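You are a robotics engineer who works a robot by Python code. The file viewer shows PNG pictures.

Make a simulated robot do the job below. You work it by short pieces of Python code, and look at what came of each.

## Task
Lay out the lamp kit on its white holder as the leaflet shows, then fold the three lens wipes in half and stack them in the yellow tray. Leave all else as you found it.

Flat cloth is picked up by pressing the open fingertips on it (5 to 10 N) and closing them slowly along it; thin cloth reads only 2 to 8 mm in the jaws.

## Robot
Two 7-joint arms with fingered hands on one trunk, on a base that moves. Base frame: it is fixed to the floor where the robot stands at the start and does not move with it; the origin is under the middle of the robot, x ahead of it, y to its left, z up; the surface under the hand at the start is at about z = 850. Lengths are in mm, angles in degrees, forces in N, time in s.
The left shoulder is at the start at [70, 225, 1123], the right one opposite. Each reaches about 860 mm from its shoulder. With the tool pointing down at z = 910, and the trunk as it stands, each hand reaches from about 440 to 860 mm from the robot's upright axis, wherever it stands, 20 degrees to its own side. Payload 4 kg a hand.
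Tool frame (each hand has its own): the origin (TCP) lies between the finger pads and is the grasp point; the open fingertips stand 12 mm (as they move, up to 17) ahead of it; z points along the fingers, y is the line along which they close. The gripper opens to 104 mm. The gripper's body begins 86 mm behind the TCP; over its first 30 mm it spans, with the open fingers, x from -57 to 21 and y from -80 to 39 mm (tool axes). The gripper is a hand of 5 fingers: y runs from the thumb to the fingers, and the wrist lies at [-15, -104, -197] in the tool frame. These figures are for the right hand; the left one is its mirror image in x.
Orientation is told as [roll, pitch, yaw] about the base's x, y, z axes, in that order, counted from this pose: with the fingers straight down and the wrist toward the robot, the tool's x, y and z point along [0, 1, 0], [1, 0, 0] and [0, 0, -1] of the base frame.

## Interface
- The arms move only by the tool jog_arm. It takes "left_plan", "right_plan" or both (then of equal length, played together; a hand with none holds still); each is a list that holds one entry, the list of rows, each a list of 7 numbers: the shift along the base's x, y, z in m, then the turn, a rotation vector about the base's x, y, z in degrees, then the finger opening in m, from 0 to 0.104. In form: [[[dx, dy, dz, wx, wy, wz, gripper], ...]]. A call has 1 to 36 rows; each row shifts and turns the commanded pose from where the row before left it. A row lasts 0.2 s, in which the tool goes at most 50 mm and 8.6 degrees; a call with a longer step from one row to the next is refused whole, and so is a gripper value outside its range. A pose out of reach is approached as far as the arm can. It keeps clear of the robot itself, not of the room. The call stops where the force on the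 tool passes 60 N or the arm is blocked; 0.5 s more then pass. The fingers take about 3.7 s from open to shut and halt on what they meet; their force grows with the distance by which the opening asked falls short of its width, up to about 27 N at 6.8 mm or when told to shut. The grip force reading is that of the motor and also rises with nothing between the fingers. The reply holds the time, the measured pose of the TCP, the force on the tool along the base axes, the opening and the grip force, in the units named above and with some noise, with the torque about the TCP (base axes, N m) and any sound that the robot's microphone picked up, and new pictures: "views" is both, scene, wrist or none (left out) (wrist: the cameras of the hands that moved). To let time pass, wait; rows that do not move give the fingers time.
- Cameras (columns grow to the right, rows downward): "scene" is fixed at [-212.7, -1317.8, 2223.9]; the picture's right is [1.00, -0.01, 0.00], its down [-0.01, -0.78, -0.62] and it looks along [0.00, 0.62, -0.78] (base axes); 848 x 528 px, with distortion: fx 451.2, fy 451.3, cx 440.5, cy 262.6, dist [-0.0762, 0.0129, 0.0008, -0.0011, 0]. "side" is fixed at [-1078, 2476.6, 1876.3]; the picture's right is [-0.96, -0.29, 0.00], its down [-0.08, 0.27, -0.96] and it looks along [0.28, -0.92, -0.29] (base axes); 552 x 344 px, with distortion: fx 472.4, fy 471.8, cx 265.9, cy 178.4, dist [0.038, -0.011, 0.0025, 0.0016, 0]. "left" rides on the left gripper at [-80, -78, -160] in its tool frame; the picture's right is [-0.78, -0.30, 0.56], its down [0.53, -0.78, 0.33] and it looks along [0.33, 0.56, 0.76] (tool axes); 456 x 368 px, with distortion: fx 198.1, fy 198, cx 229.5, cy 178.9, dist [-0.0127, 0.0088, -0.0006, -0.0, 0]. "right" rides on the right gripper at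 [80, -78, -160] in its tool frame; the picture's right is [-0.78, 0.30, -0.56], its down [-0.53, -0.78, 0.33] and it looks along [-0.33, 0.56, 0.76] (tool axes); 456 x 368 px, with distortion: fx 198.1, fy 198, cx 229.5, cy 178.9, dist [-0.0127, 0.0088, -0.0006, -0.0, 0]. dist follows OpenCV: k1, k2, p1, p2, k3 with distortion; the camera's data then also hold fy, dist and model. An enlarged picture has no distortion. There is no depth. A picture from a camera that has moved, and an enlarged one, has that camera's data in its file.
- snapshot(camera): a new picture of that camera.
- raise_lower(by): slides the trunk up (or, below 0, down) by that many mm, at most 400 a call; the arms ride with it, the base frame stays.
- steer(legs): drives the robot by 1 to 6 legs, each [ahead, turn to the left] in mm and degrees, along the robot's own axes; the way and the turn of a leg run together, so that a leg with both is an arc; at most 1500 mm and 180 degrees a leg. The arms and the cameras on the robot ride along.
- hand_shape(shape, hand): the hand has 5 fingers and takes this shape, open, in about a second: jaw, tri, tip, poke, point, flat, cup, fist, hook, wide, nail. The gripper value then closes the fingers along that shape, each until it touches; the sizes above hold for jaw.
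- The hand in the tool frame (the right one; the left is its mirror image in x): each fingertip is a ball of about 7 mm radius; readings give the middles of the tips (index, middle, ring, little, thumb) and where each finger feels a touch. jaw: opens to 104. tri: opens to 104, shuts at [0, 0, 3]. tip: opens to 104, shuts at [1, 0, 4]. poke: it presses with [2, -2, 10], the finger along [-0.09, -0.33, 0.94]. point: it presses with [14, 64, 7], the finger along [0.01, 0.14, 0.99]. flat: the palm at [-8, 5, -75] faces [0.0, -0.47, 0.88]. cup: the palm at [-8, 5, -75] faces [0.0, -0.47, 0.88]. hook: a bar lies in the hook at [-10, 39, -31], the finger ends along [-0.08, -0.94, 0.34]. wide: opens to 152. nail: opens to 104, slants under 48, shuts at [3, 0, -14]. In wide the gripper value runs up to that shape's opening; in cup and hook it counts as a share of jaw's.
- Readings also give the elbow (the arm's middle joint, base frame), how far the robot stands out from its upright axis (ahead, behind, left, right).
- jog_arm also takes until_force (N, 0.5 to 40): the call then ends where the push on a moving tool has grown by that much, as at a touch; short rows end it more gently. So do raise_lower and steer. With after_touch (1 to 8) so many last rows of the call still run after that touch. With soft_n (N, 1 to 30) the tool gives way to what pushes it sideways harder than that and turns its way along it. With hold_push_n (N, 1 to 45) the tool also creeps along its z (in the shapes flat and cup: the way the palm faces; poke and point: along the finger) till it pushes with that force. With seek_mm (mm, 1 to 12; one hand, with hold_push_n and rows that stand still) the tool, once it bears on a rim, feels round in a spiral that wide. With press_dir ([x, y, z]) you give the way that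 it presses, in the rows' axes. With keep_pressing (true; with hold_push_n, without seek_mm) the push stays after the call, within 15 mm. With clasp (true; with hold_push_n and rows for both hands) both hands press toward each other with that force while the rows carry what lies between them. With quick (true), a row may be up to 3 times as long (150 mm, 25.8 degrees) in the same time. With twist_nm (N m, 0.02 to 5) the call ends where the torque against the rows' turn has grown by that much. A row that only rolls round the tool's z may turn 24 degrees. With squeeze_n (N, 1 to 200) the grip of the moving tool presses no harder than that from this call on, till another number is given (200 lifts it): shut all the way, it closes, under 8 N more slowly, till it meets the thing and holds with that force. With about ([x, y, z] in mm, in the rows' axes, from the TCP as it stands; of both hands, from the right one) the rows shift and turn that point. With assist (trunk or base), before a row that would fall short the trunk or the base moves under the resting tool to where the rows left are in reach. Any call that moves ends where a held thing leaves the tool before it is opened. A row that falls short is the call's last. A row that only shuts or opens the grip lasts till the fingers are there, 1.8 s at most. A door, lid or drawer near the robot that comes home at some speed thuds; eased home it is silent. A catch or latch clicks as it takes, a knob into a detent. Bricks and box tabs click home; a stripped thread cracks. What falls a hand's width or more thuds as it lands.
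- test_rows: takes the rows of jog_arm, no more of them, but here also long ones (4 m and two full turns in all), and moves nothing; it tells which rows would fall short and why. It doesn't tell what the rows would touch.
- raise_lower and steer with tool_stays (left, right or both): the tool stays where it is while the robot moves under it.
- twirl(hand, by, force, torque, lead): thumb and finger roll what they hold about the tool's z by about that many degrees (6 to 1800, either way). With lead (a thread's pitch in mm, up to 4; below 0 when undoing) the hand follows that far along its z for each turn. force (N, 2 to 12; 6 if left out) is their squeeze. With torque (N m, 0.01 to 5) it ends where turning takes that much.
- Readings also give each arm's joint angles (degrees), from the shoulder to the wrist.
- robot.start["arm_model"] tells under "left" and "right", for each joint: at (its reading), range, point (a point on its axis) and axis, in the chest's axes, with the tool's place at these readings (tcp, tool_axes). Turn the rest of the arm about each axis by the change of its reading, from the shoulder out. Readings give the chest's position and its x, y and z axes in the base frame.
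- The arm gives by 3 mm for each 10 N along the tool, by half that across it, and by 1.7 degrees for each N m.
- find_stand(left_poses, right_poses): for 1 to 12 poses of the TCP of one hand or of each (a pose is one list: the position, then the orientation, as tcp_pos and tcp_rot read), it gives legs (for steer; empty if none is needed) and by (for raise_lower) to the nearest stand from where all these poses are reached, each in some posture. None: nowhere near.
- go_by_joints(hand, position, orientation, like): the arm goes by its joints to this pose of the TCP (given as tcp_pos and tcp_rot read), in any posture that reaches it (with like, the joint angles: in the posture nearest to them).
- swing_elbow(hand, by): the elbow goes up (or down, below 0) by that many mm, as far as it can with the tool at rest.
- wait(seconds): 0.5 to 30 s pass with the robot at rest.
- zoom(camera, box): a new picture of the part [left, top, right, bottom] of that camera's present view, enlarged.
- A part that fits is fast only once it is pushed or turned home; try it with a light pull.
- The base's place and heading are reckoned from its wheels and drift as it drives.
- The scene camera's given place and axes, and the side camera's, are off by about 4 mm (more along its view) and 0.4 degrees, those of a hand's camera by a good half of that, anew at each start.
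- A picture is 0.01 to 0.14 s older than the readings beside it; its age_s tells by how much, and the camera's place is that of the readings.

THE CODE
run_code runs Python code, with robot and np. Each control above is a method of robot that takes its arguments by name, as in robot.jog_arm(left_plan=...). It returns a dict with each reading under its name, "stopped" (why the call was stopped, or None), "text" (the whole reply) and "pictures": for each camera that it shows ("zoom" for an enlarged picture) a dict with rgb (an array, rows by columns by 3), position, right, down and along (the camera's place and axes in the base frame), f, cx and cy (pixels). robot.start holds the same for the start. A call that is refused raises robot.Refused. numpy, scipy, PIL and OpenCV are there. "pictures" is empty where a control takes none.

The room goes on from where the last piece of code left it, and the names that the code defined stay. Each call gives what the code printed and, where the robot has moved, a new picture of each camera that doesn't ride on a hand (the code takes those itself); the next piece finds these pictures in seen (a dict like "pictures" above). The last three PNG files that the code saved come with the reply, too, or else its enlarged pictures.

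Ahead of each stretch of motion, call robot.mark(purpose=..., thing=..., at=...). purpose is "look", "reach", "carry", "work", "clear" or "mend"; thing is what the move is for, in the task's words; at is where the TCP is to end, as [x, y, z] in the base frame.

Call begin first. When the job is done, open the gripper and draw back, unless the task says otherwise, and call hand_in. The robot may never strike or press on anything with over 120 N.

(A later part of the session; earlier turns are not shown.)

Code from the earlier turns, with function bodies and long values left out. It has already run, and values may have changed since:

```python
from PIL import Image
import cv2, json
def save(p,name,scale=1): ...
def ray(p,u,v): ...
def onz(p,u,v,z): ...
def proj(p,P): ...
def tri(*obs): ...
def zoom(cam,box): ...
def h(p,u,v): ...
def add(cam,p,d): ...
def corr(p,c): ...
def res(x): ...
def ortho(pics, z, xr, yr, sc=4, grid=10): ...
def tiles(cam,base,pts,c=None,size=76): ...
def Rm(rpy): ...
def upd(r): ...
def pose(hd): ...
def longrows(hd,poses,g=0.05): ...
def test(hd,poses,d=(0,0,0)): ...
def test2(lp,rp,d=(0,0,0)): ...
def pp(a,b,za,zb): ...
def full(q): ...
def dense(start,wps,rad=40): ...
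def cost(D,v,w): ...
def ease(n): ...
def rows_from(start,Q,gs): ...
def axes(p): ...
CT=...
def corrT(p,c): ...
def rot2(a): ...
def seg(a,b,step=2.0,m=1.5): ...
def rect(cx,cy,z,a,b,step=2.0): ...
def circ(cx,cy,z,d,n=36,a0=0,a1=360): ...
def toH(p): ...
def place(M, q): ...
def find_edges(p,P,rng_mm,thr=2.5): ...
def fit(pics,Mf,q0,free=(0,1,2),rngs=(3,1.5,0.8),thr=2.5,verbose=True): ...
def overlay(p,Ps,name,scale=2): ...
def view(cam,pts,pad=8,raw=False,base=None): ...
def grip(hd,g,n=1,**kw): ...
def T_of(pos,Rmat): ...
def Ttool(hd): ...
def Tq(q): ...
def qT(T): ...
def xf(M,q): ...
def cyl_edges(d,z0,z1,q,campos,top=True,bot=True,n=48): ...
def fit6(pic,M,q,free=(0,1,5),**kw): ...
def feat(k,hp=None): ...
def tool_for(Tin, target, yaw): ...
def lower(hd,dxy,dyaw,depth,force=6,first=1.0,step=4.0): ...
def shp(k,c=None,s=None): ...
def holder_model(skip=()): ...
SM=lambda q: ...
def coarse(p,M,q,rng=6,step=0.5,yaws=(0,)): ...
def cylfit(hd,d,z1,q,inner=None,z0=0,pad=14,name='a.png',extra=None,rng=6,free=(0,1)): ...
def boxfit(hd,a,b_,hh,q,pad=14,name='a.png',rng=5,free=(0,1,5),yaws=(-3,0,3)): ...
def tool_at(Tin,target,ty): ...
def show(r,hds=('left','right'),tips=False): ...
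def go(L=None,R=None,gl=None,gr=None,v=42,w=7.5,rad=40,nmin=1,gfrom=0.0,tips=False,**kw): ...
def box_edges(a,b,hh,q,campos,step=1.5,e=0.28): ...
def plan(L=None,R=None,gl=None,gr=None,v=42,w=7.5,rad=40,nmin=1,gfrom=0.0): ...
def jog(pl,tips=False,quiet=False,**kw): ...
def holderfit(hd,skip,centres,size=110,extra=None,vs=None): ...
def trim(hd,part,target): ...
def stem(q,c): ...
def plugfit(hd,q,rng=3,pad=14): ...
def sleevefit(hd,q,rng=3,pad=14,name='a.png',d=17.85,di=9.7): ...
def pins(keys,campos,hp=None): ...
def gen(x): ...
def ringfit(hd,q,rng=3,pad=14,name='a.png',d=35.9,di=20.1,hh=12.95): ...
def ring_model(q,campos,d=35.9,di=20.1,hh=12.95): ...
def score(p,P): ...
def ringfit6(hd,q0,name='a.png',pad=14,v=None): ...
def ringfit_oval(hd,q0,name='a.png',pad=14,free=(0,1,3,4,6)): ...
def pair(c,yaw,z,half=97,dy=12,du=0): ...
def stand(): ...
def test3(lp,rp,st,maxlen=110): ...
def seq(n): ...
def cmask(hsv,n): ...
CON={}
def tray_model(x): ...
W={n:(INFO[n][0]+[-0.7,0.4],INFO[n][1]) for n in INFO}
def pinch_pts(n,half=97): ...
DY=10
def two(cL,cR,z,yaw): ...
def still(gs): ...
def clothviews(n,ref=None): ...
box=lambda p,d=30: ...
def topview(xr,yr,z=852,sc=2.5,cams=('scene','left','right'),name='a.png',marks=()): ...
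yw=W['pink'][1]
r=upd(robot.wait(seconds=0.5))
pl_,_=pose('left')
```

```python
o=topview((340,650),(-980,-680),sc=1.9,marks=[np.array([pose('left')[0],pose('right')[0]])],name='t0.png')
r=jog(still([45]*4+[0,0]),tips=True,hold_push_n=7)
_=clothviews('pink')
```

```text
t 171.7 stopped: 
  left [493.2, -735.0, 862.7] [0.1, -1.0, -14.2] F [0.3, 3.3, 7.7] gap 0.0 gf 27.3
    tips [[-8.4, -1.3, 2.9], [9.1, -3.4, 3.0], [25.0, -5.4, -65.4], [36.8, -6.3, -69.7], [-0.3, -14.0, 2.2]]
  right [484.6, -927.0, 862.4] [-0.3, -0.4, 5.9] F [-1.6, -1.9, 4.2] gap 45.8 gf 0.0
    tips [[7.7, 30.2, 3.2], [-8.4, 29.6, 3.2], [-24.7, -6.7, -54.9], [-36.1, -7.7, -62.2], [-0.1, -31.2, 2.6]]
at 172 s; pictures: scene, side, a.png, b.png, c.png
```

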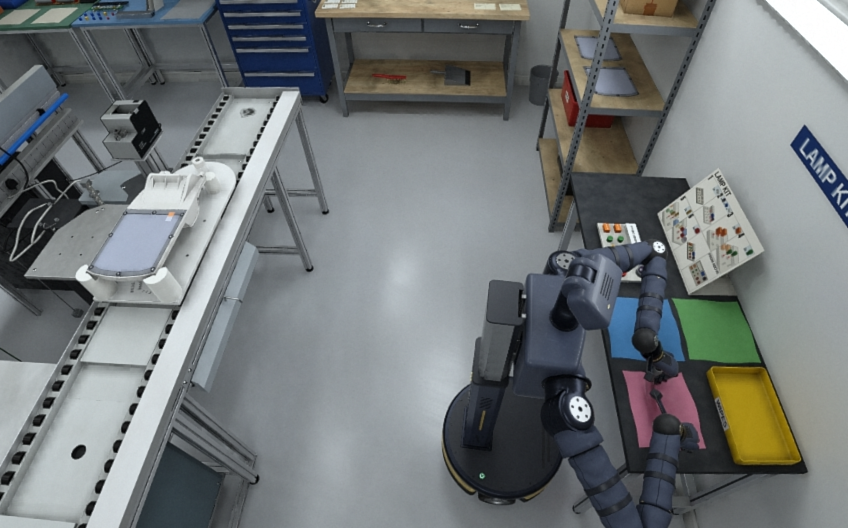

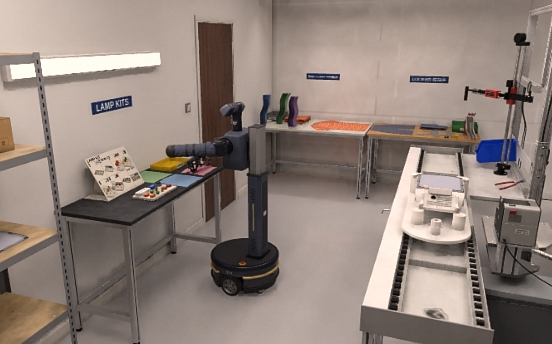

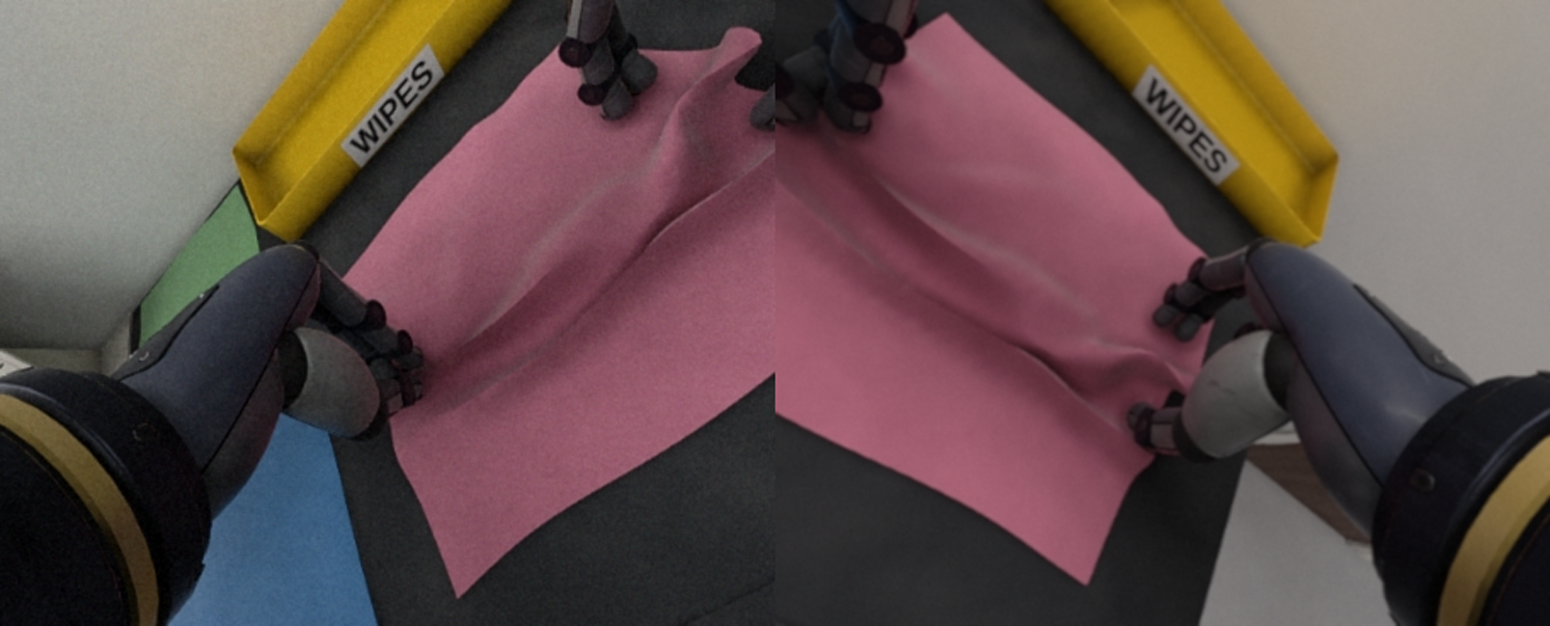

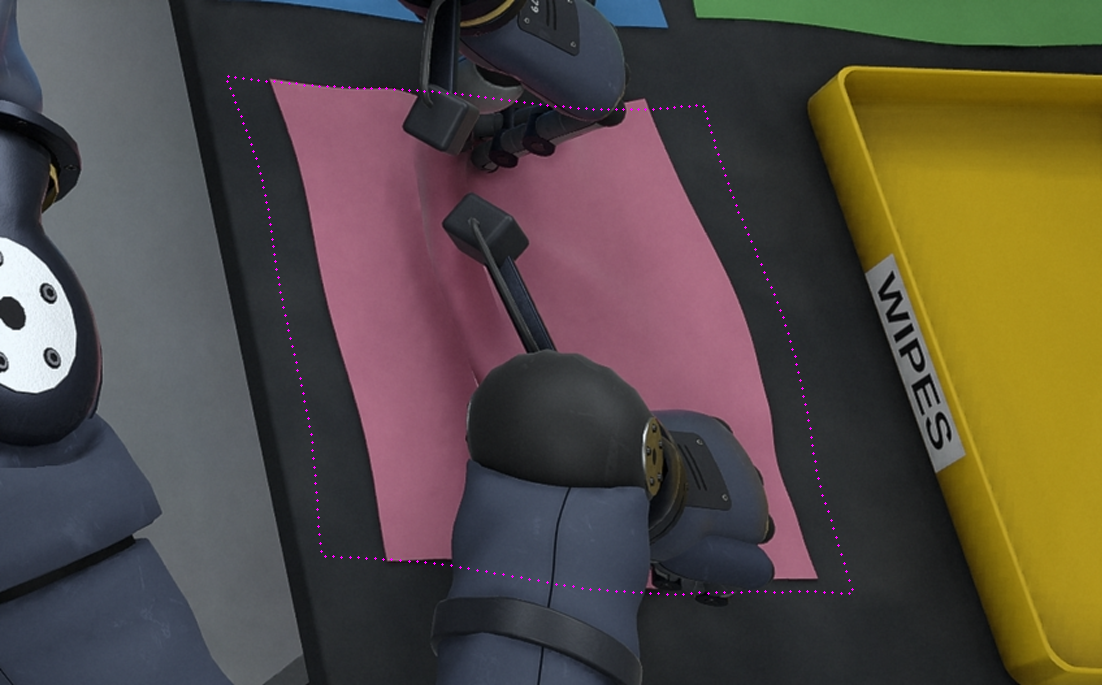

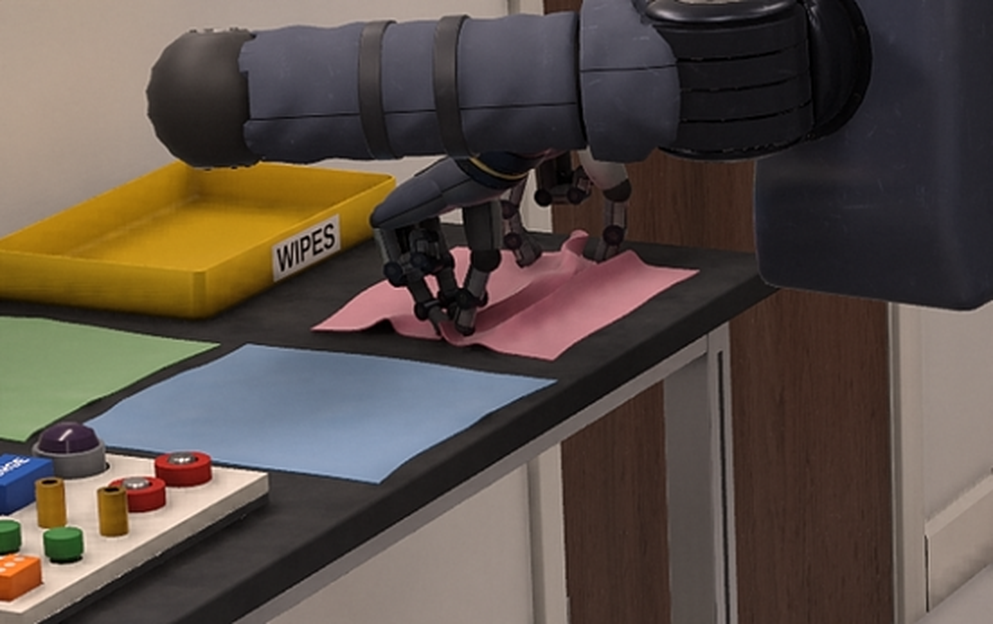

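```python
pl_,_=pose('left'); pr_,_=pose('right')
save(view('left',box(pl_,35),pad=0),'a.png',2); save(view('right',box(pl_,45),pad=0),'b.png',2); save(view('side',box(pl_),pad=0),'c.png',2)
print(r['text'])
```

```text
clock: 171.7
left_tcp_pos: [493.2, -735.0, 862.7]
left_tcp_rot: [0.1, -1.0, -14.2]
left_wrist_force: [0.3, 3.3, 7.7]
left_mean force: [0.0, 2.76, 6.79]
left_torque: [-0.26, 0.07, -0.09]
left_finger_gap: 0.0
left_finger_force: 27.3
left_shape: tri
left_fingertips: [[-8.4, -1.3, 2.9], [9.1, -3.4, 3.0], [25.0, -5.4, -65.4], [36.8, -6.3, -69.7], [-0.3, -14.0, 2.2]]
left_joint angles: [86.9, 26.4, -100.7, 128.8, 42.6, -88.5, 100.2]
left_elbow: [487.0, -402.0, 1102.0]
right_tcp_pos: [484.6, -927.0, 862.4]
right_tcp_rot: [-0.3, -0.4, 5.9]
right_wrist_force: [-1.6, -1.9, 4.2]
right_mean force: [-0.67, -0.65, 6.63]
right_torque: [0.07, 0.18, -0.08]
right_finger_gap: 45.8
right_finger_force: 0.0
right_shape: tri
right_fingertips: [[7.7, 30.2, 3.2], [-8.4, 29.6, 3.2], [-24.7, -6.7, -54.9], [-36.1, -7.7, -62.2], [-0.1, -31.2, 2.6]]
right_joint angles: [67.1, 59.0, -78.8, 134.4, 42.5, -74.2, 64.0]
right_elbow: [237.0, -1227.0, 1053.0]
left joints allow a turn about the tool's z of: [250.0, -80.0]
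right joints allow a turn about the tool's z of: [100.0, -230.0]
trunk travel left (down, up): [-617.0, 323.0]
robot x, y, heading: [65.0, -698.4, -8.2]
stands out: [510.0, 270.0, 420.0, 560.0]
chest position: [65.6, -699.3, 1122.2]
chest axes: [[0.9899, -0.1418, 0.001], [0.1418, 0.9899, 0.0], [-0.001, 0.0001, 1.0]]
at 172 s; pictures: a.png, b.png, c.png
```

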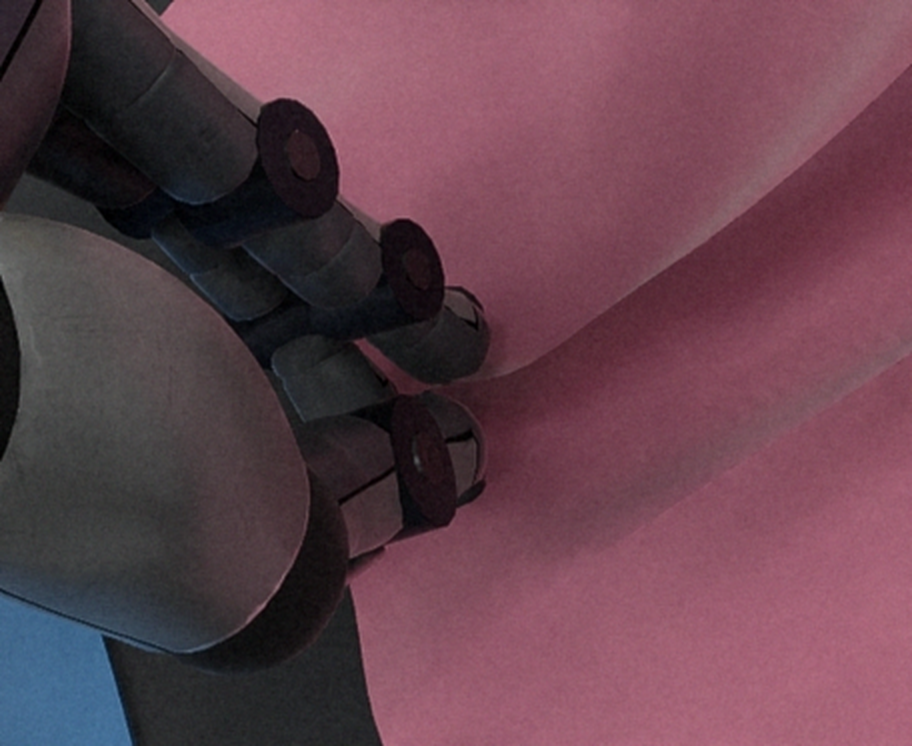

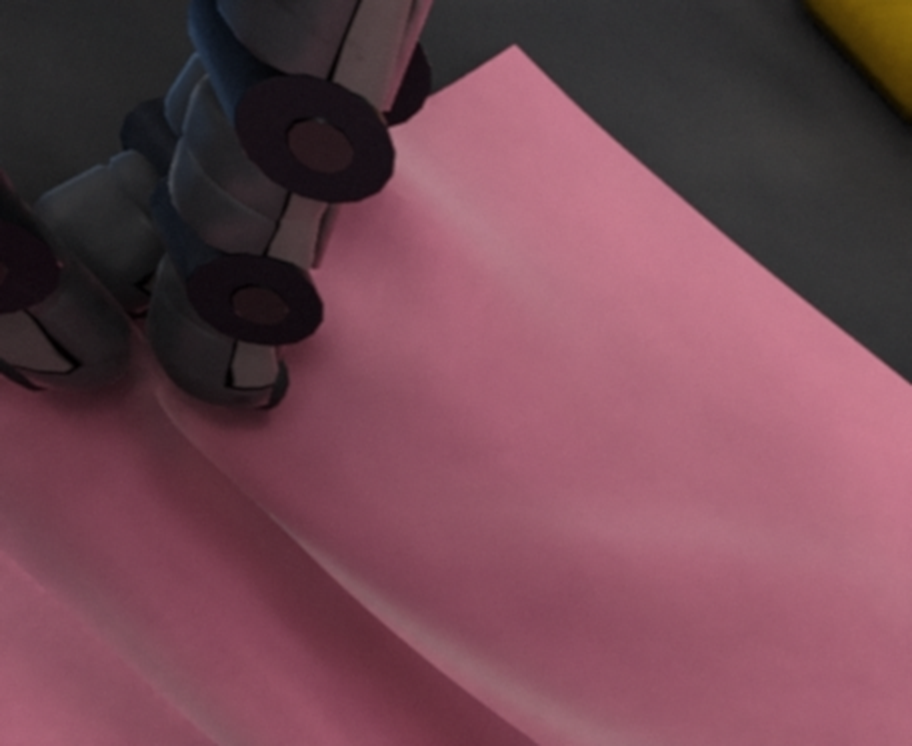

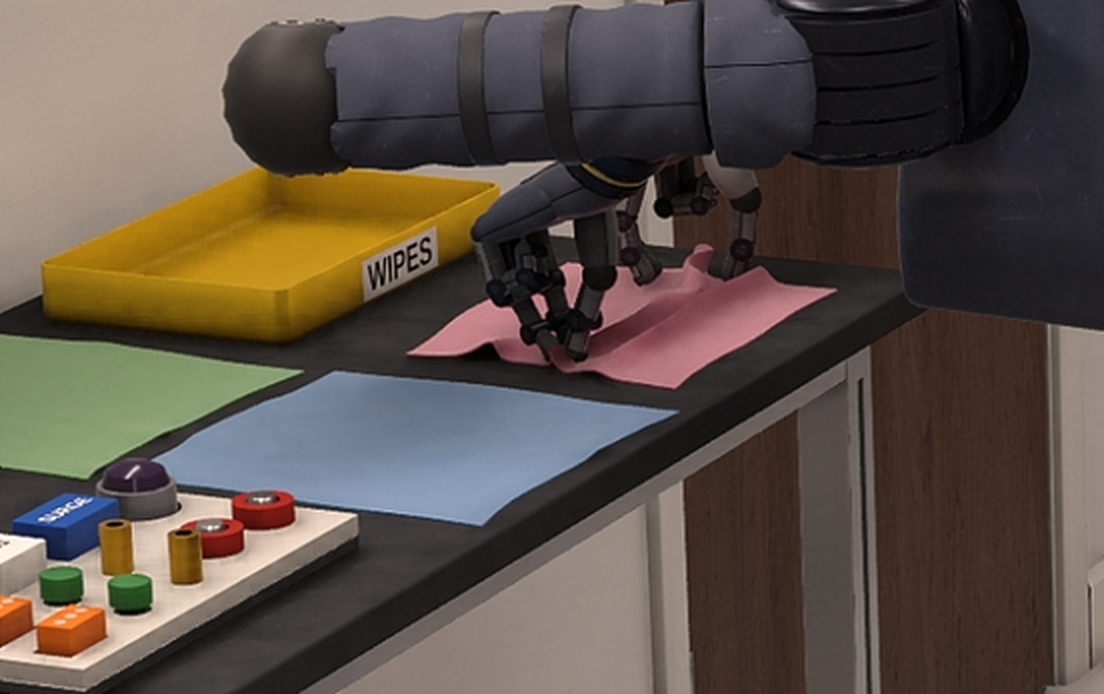

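```python
r=jog({'right_plan':[[[0,0,0.002,0,0,0,0.046],[0,0,0,0,0,0,0.0],[0,0,0,0,0,0,0.0]]]},tips=True)
pl_,_=pose('left'); pr_,_=pose('right')
save(view('right',box(pr_,40),pad=0),'a.png',2); save(view('left',box(pr_,50),pad=0),'b.png',2); save(view('side',box(pr_),pad=0),'c.png',2)
```

```text
t 175.1 stopped: 
  right [485.2, -926.2, 863.4] [-0.2, -0.7, 5.8] F [-1.1, 0.6, 3.5] gap 0.0 gf 26.9
    tips [[7.6, -1.6, 2.7], [-8.7, -1.9, 2.3], [-23.9, -6.5, -62.1], [-36.3, -6.4, -67.8], [0.3, -13.9, 1.8]]
at 175 s; pictures: scene, side, a.png, b.png, c.png
```

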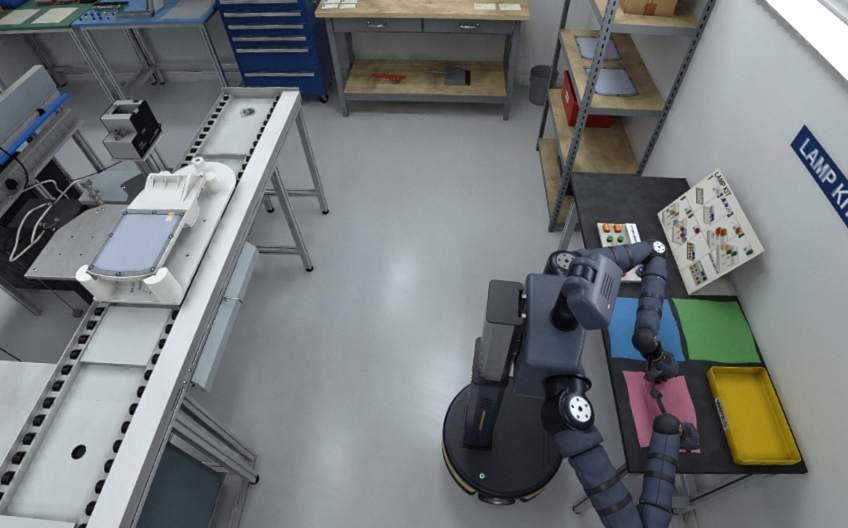

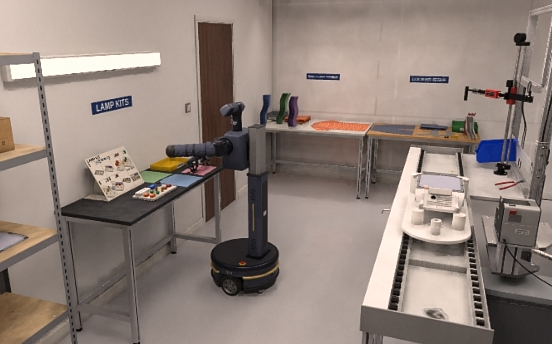

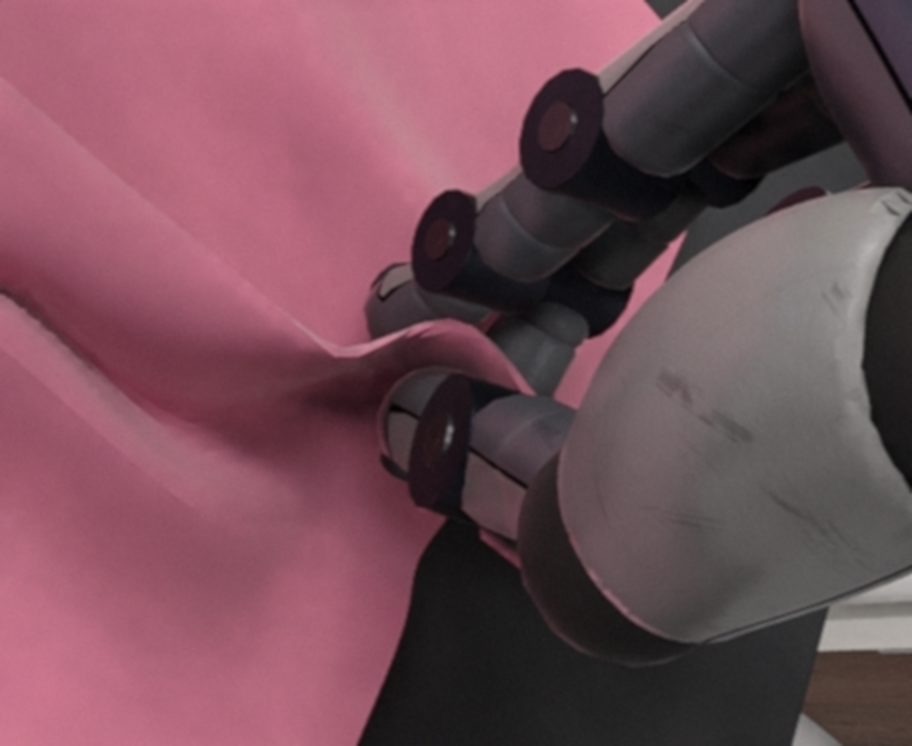

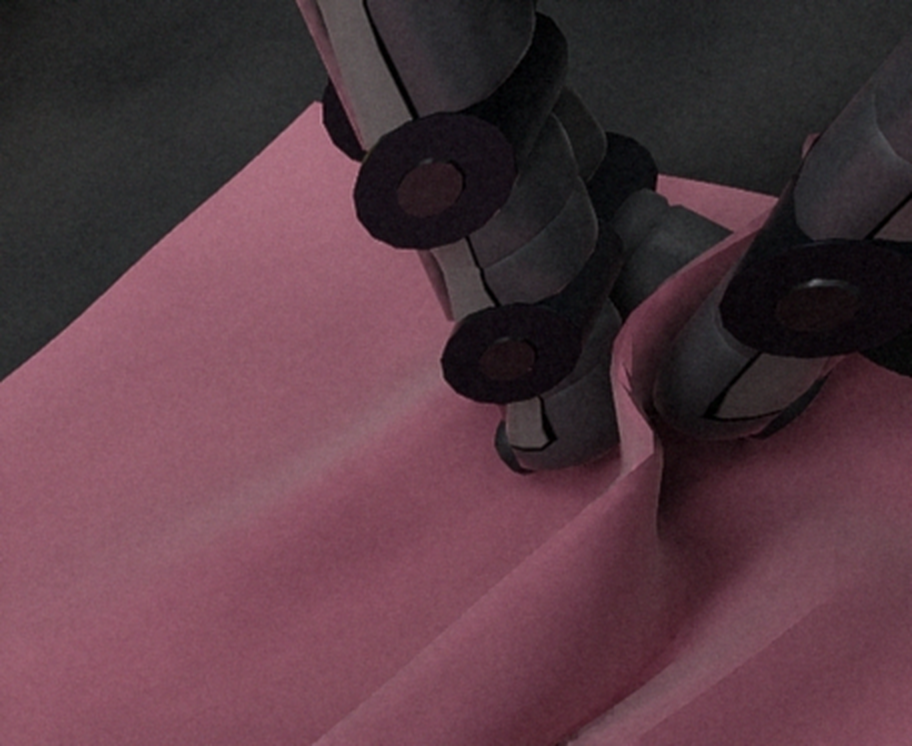

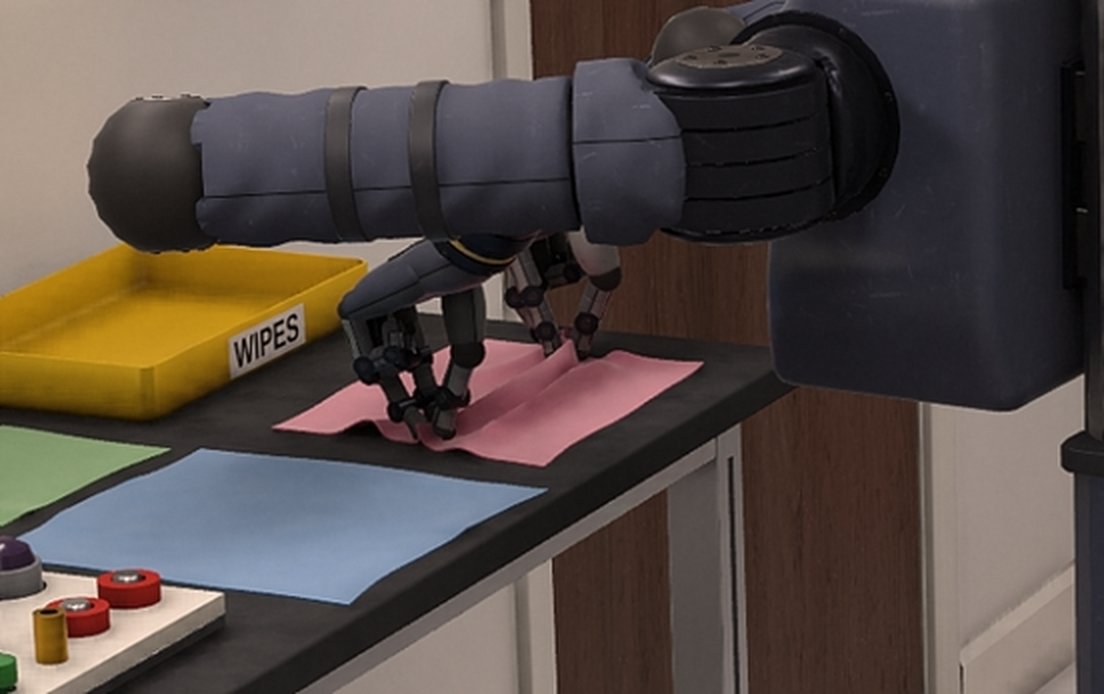

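```python
robot.mark(purpose='work',thing='pink lens wipe (lift by its middle line to fold it)',at=[500,-735,1000])
CMD={hd:np.r_[pose(hd)] for hd in('left','right')}
pl_,_=pose('left'); pr_,_=pose('right')
go(L=[[pl_[0]+2,pl_[1],903,yw-DY]],R=[[pr_[0]+2,pr_[1],903,yw+DY]],v=10,tips=True)
_=clothviews('pink')
```

```text
t 176.8 stopped: 
  left [495.6, -735.8, 900.4] [0.1, -0.3, -14.2] F [-0.4, 0.8, 0.2] gap 0.0 gf 27.4
    tips [[-8.4, -1.3, 2.9], [9.1, -3.4, 3.0], [25.0, -5.4, -65.4], [36.8, -6.3, -69.7], [-0.2, -13.6, 1.9]]
  right [488.7, -926.7, 901.8] [-0.2, -0.2, 5.8] F [0.2, 0.0, -1.8] gap 0.0 gf 27.1
    tips [[7.6, -1.6, 2.7], [-9.0, -1.5, 2.1], [-24.0, -5.3, -64.4], [-37.3, -5.8, -70.3], [0.3, -13.9, 1.8]]
    elbows [487.0, -399.0, 1122.0] [244.0, -1227.0, 1068.0]
at 177 s; pictures: scene, side, a.png, b.png, c.png
```

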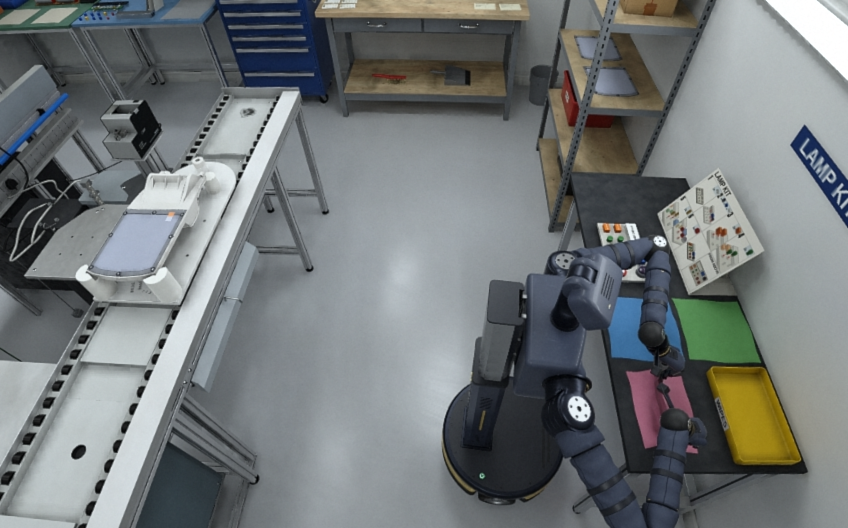

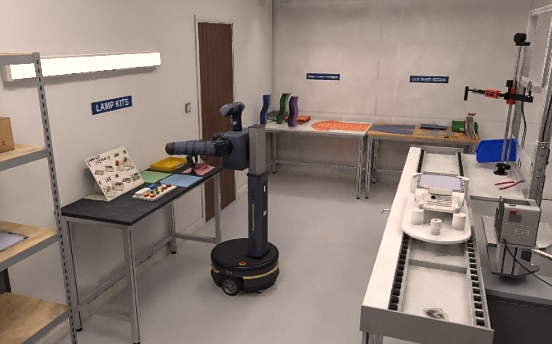

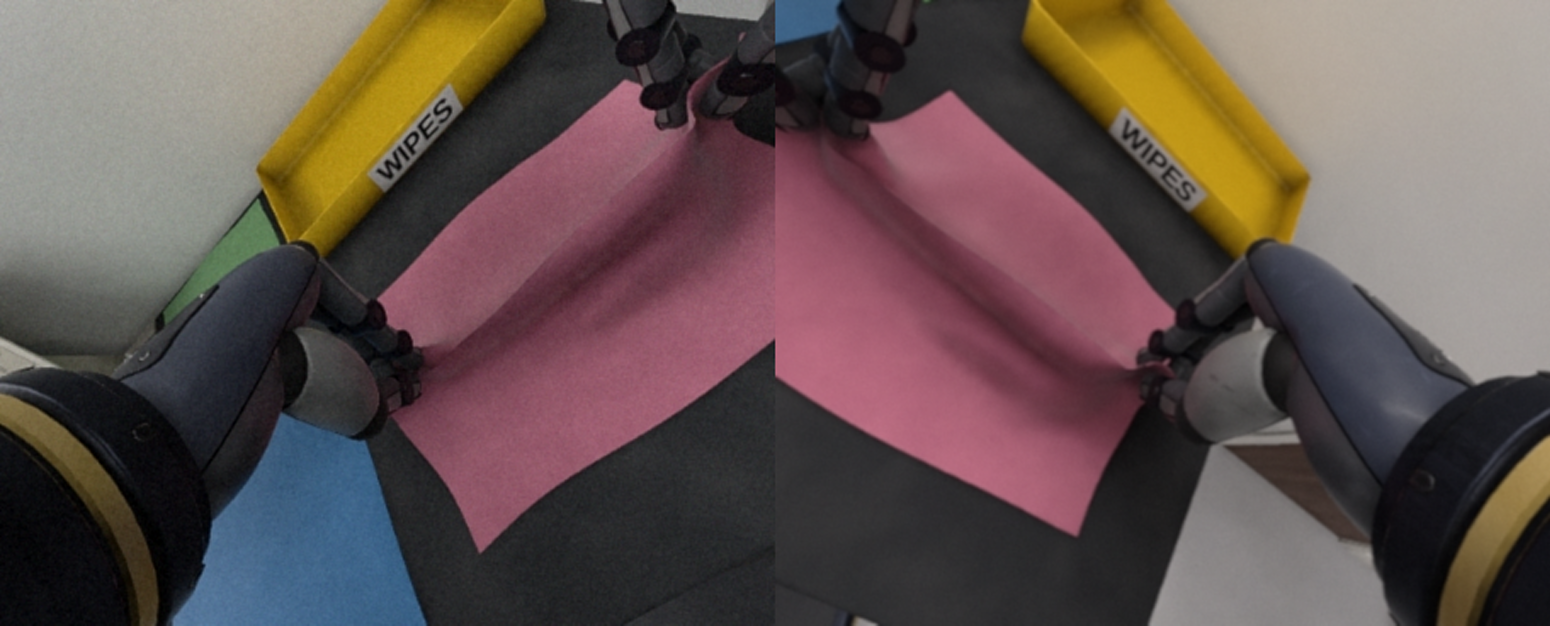

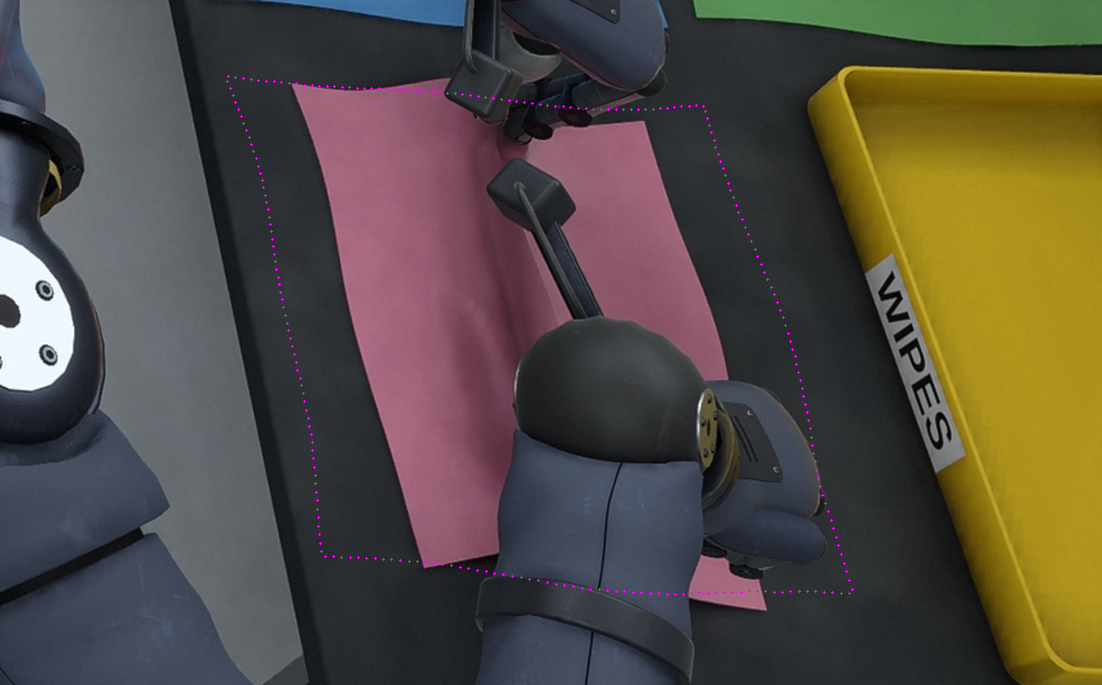

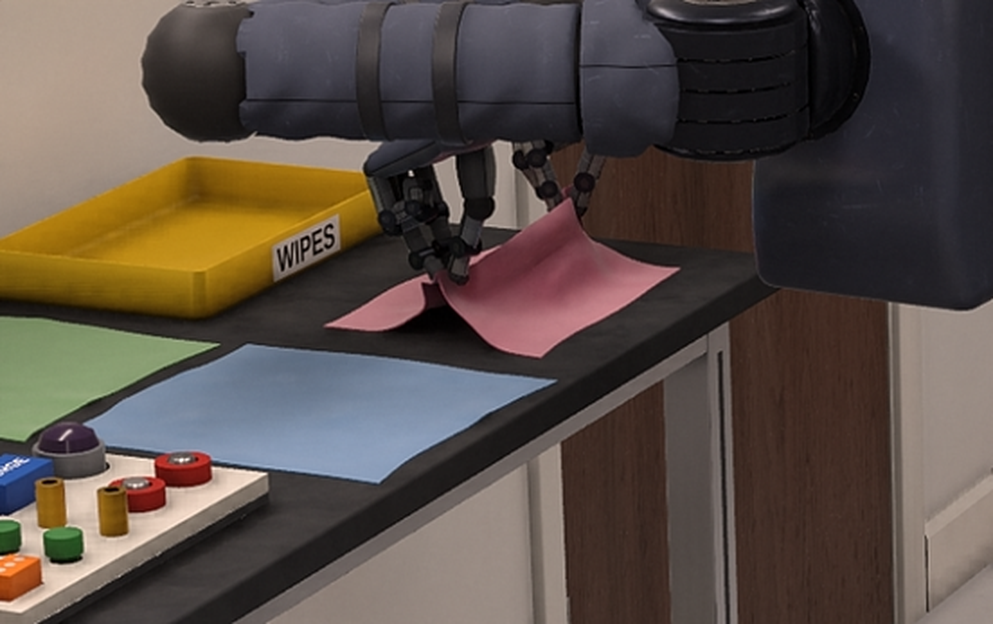

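```python
pl_,_=pose('left'); pr_,_=pose('right')
go(L=[[pl_[0]+30,pl_[1]-4,1008,yw-DY]],R=[[pr_[0]+27,pr_[1]-4,985,yw+DY]],v=16,tips=True)
ref=np.array([[440,-700,850],[600,-700,850],[440,-970,850],[600,-970,1000],[520,-700,1020]])
_=clothviews('pink',ref)
```

```text
t 179.0 stopped: 
  left [525.8, -740.4, 1005.9] [-0.1, 0.1, -14.2] F [-0.4, 0.1, 0.4] gap 0.0 gf 26.9
    tips [[-8.4, -1.3, 2.9], [9.1, -3.4, 3.0], [25.0, -5.4, -65.4], [36.8, -6.3, -69.7], [-0.2, -13.6, 1.9]]
  right [517.1, -931.5, 984.5] [-0.1, -0.2, 5.7] F [-2.2, 1.2, 0.5] gap 0.0 gf 27.1
    tips [[7.6, -1.6, 2.7], [-9.0, -1.5, 2.1], [-24.0, -5.3, -64.4], [-37.3, -5.8, -70.3], [0.3, -13.9, 1.8]]
    elbows [480.0, -395.0, 1181.0] [268.0, -1219.0, 1102.0]
at 180 s; pictures: scene, side, a.png, b.png, c.png
```

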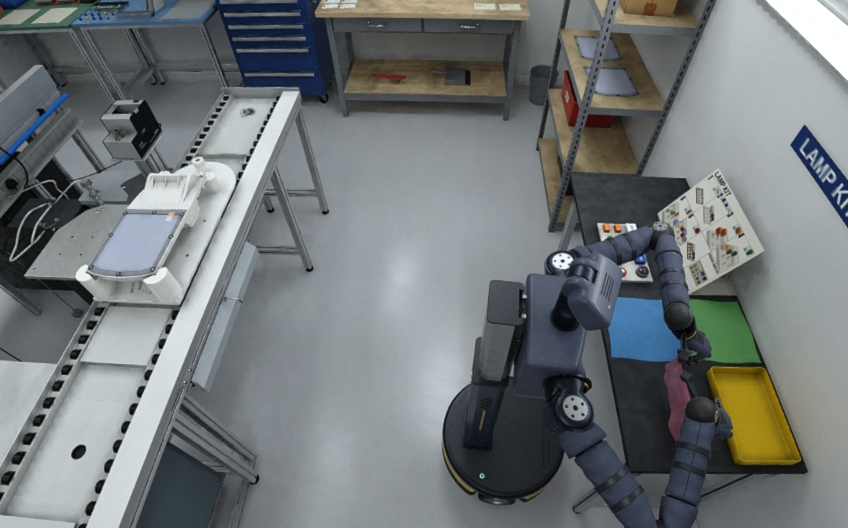

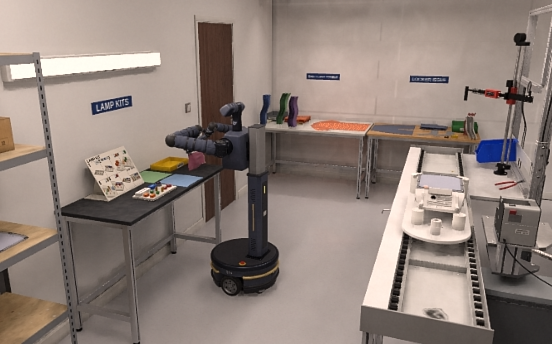

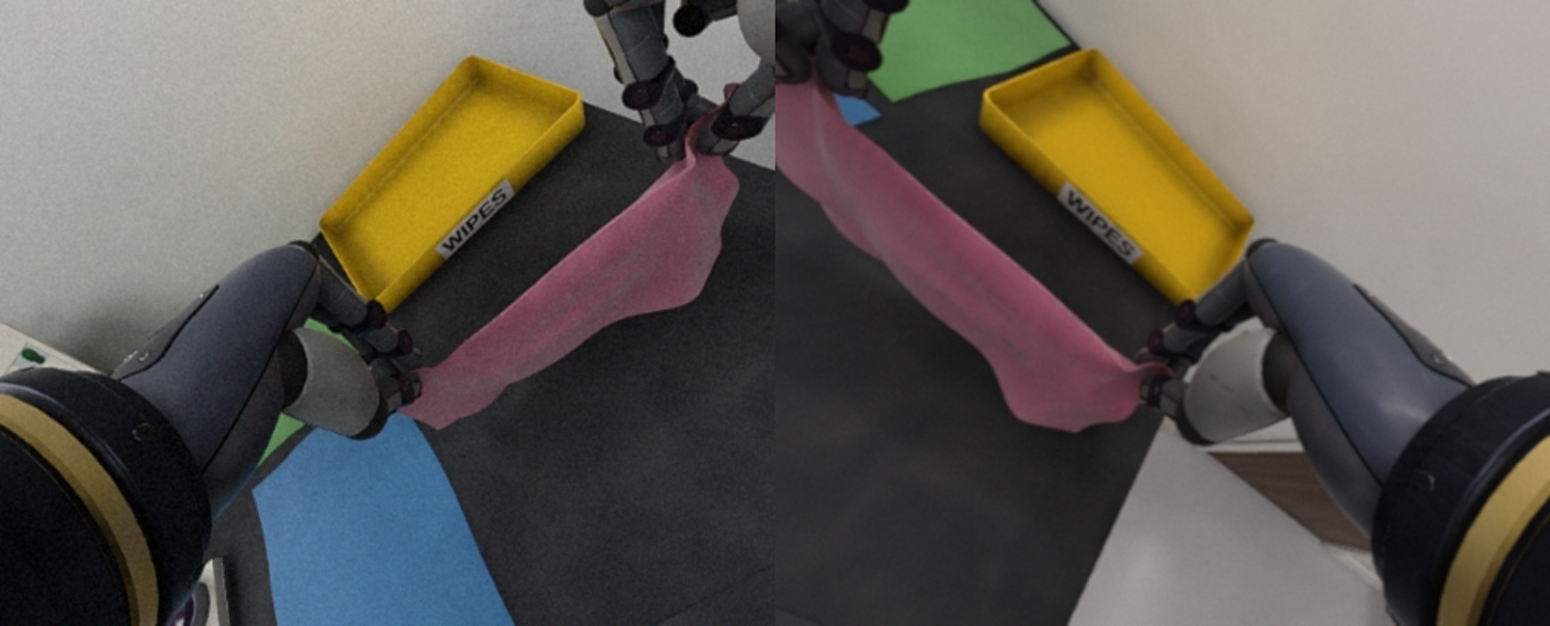

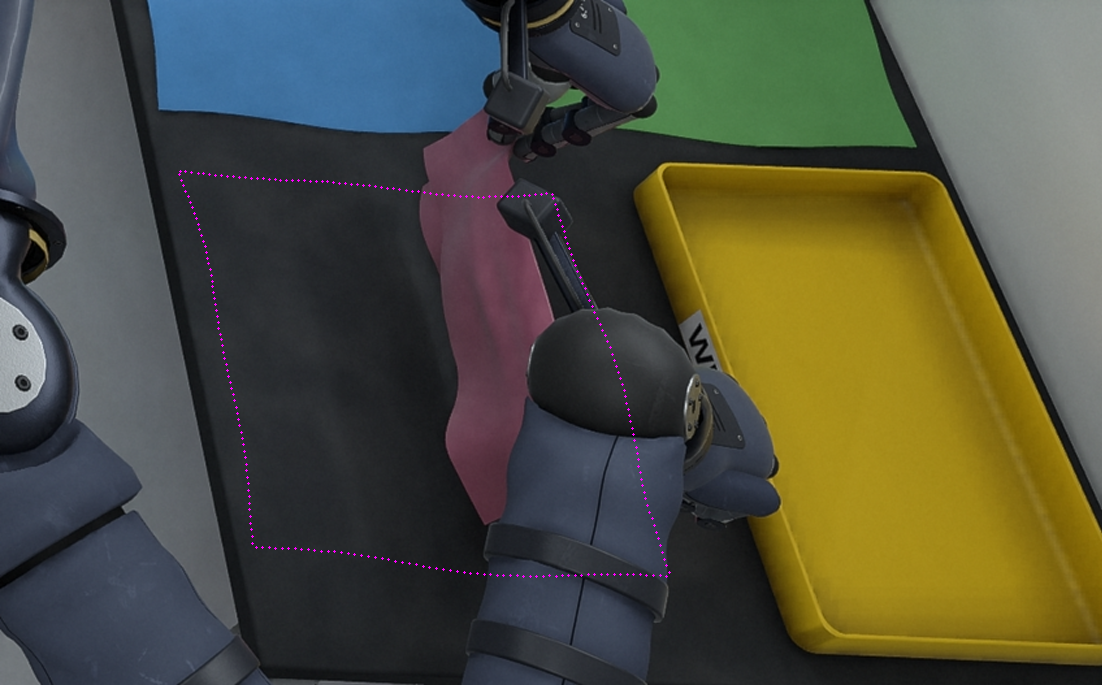

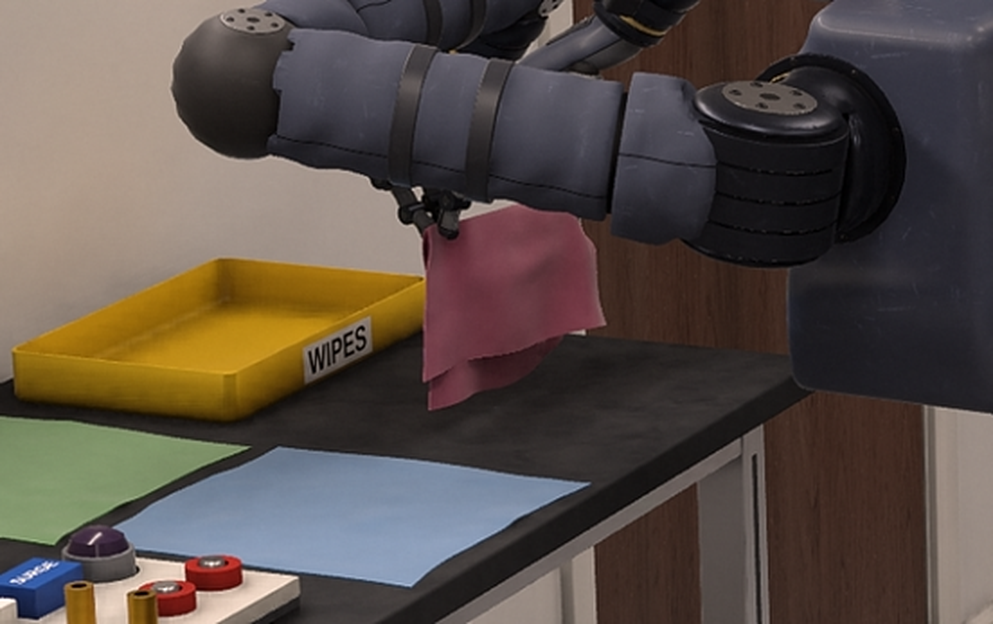

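```python
Lp,Rp,s_,d_=_
sv=view('scene',CON['pink'],pad=12)
for nm,uv in dict(NL=(293,84),FL=(645,122),NR=(424,568),FR=(766,610)).items(): print('tent',nm,onz(sv,uv[0]/1.3,uv[1]/1.3,852))
print('NL',tri((s_,424/1.3,148/1.3),(d_,426/1.8,381/1.8)))
pts=np.array([[480,-700,850],[560,-700,850],[480,-970,850],[560,-970,1000],[520,-700,1020]])
d2=view('side',pts,pad=0); save(d2,'a.png',2)
l2=view('left',pts,pad=0); save(l2,'b.png',2)
r2=view('right',pts,pad=0); save(r2,'c.png',2)
```

```text
tent NL [ 406.62 -698.04  852.  ]
tent FL [ 589.81 -721.36  852.  ]
tent NR [ 403.11 -948.27  852.  ]
tent FR [ 561.65 -968.88  852.  ]
NL (array([ 521.28, -699.64,  898.28]), [0.4, 0.4])
at 180 s; pictures: a.png, b.png, c.png
```

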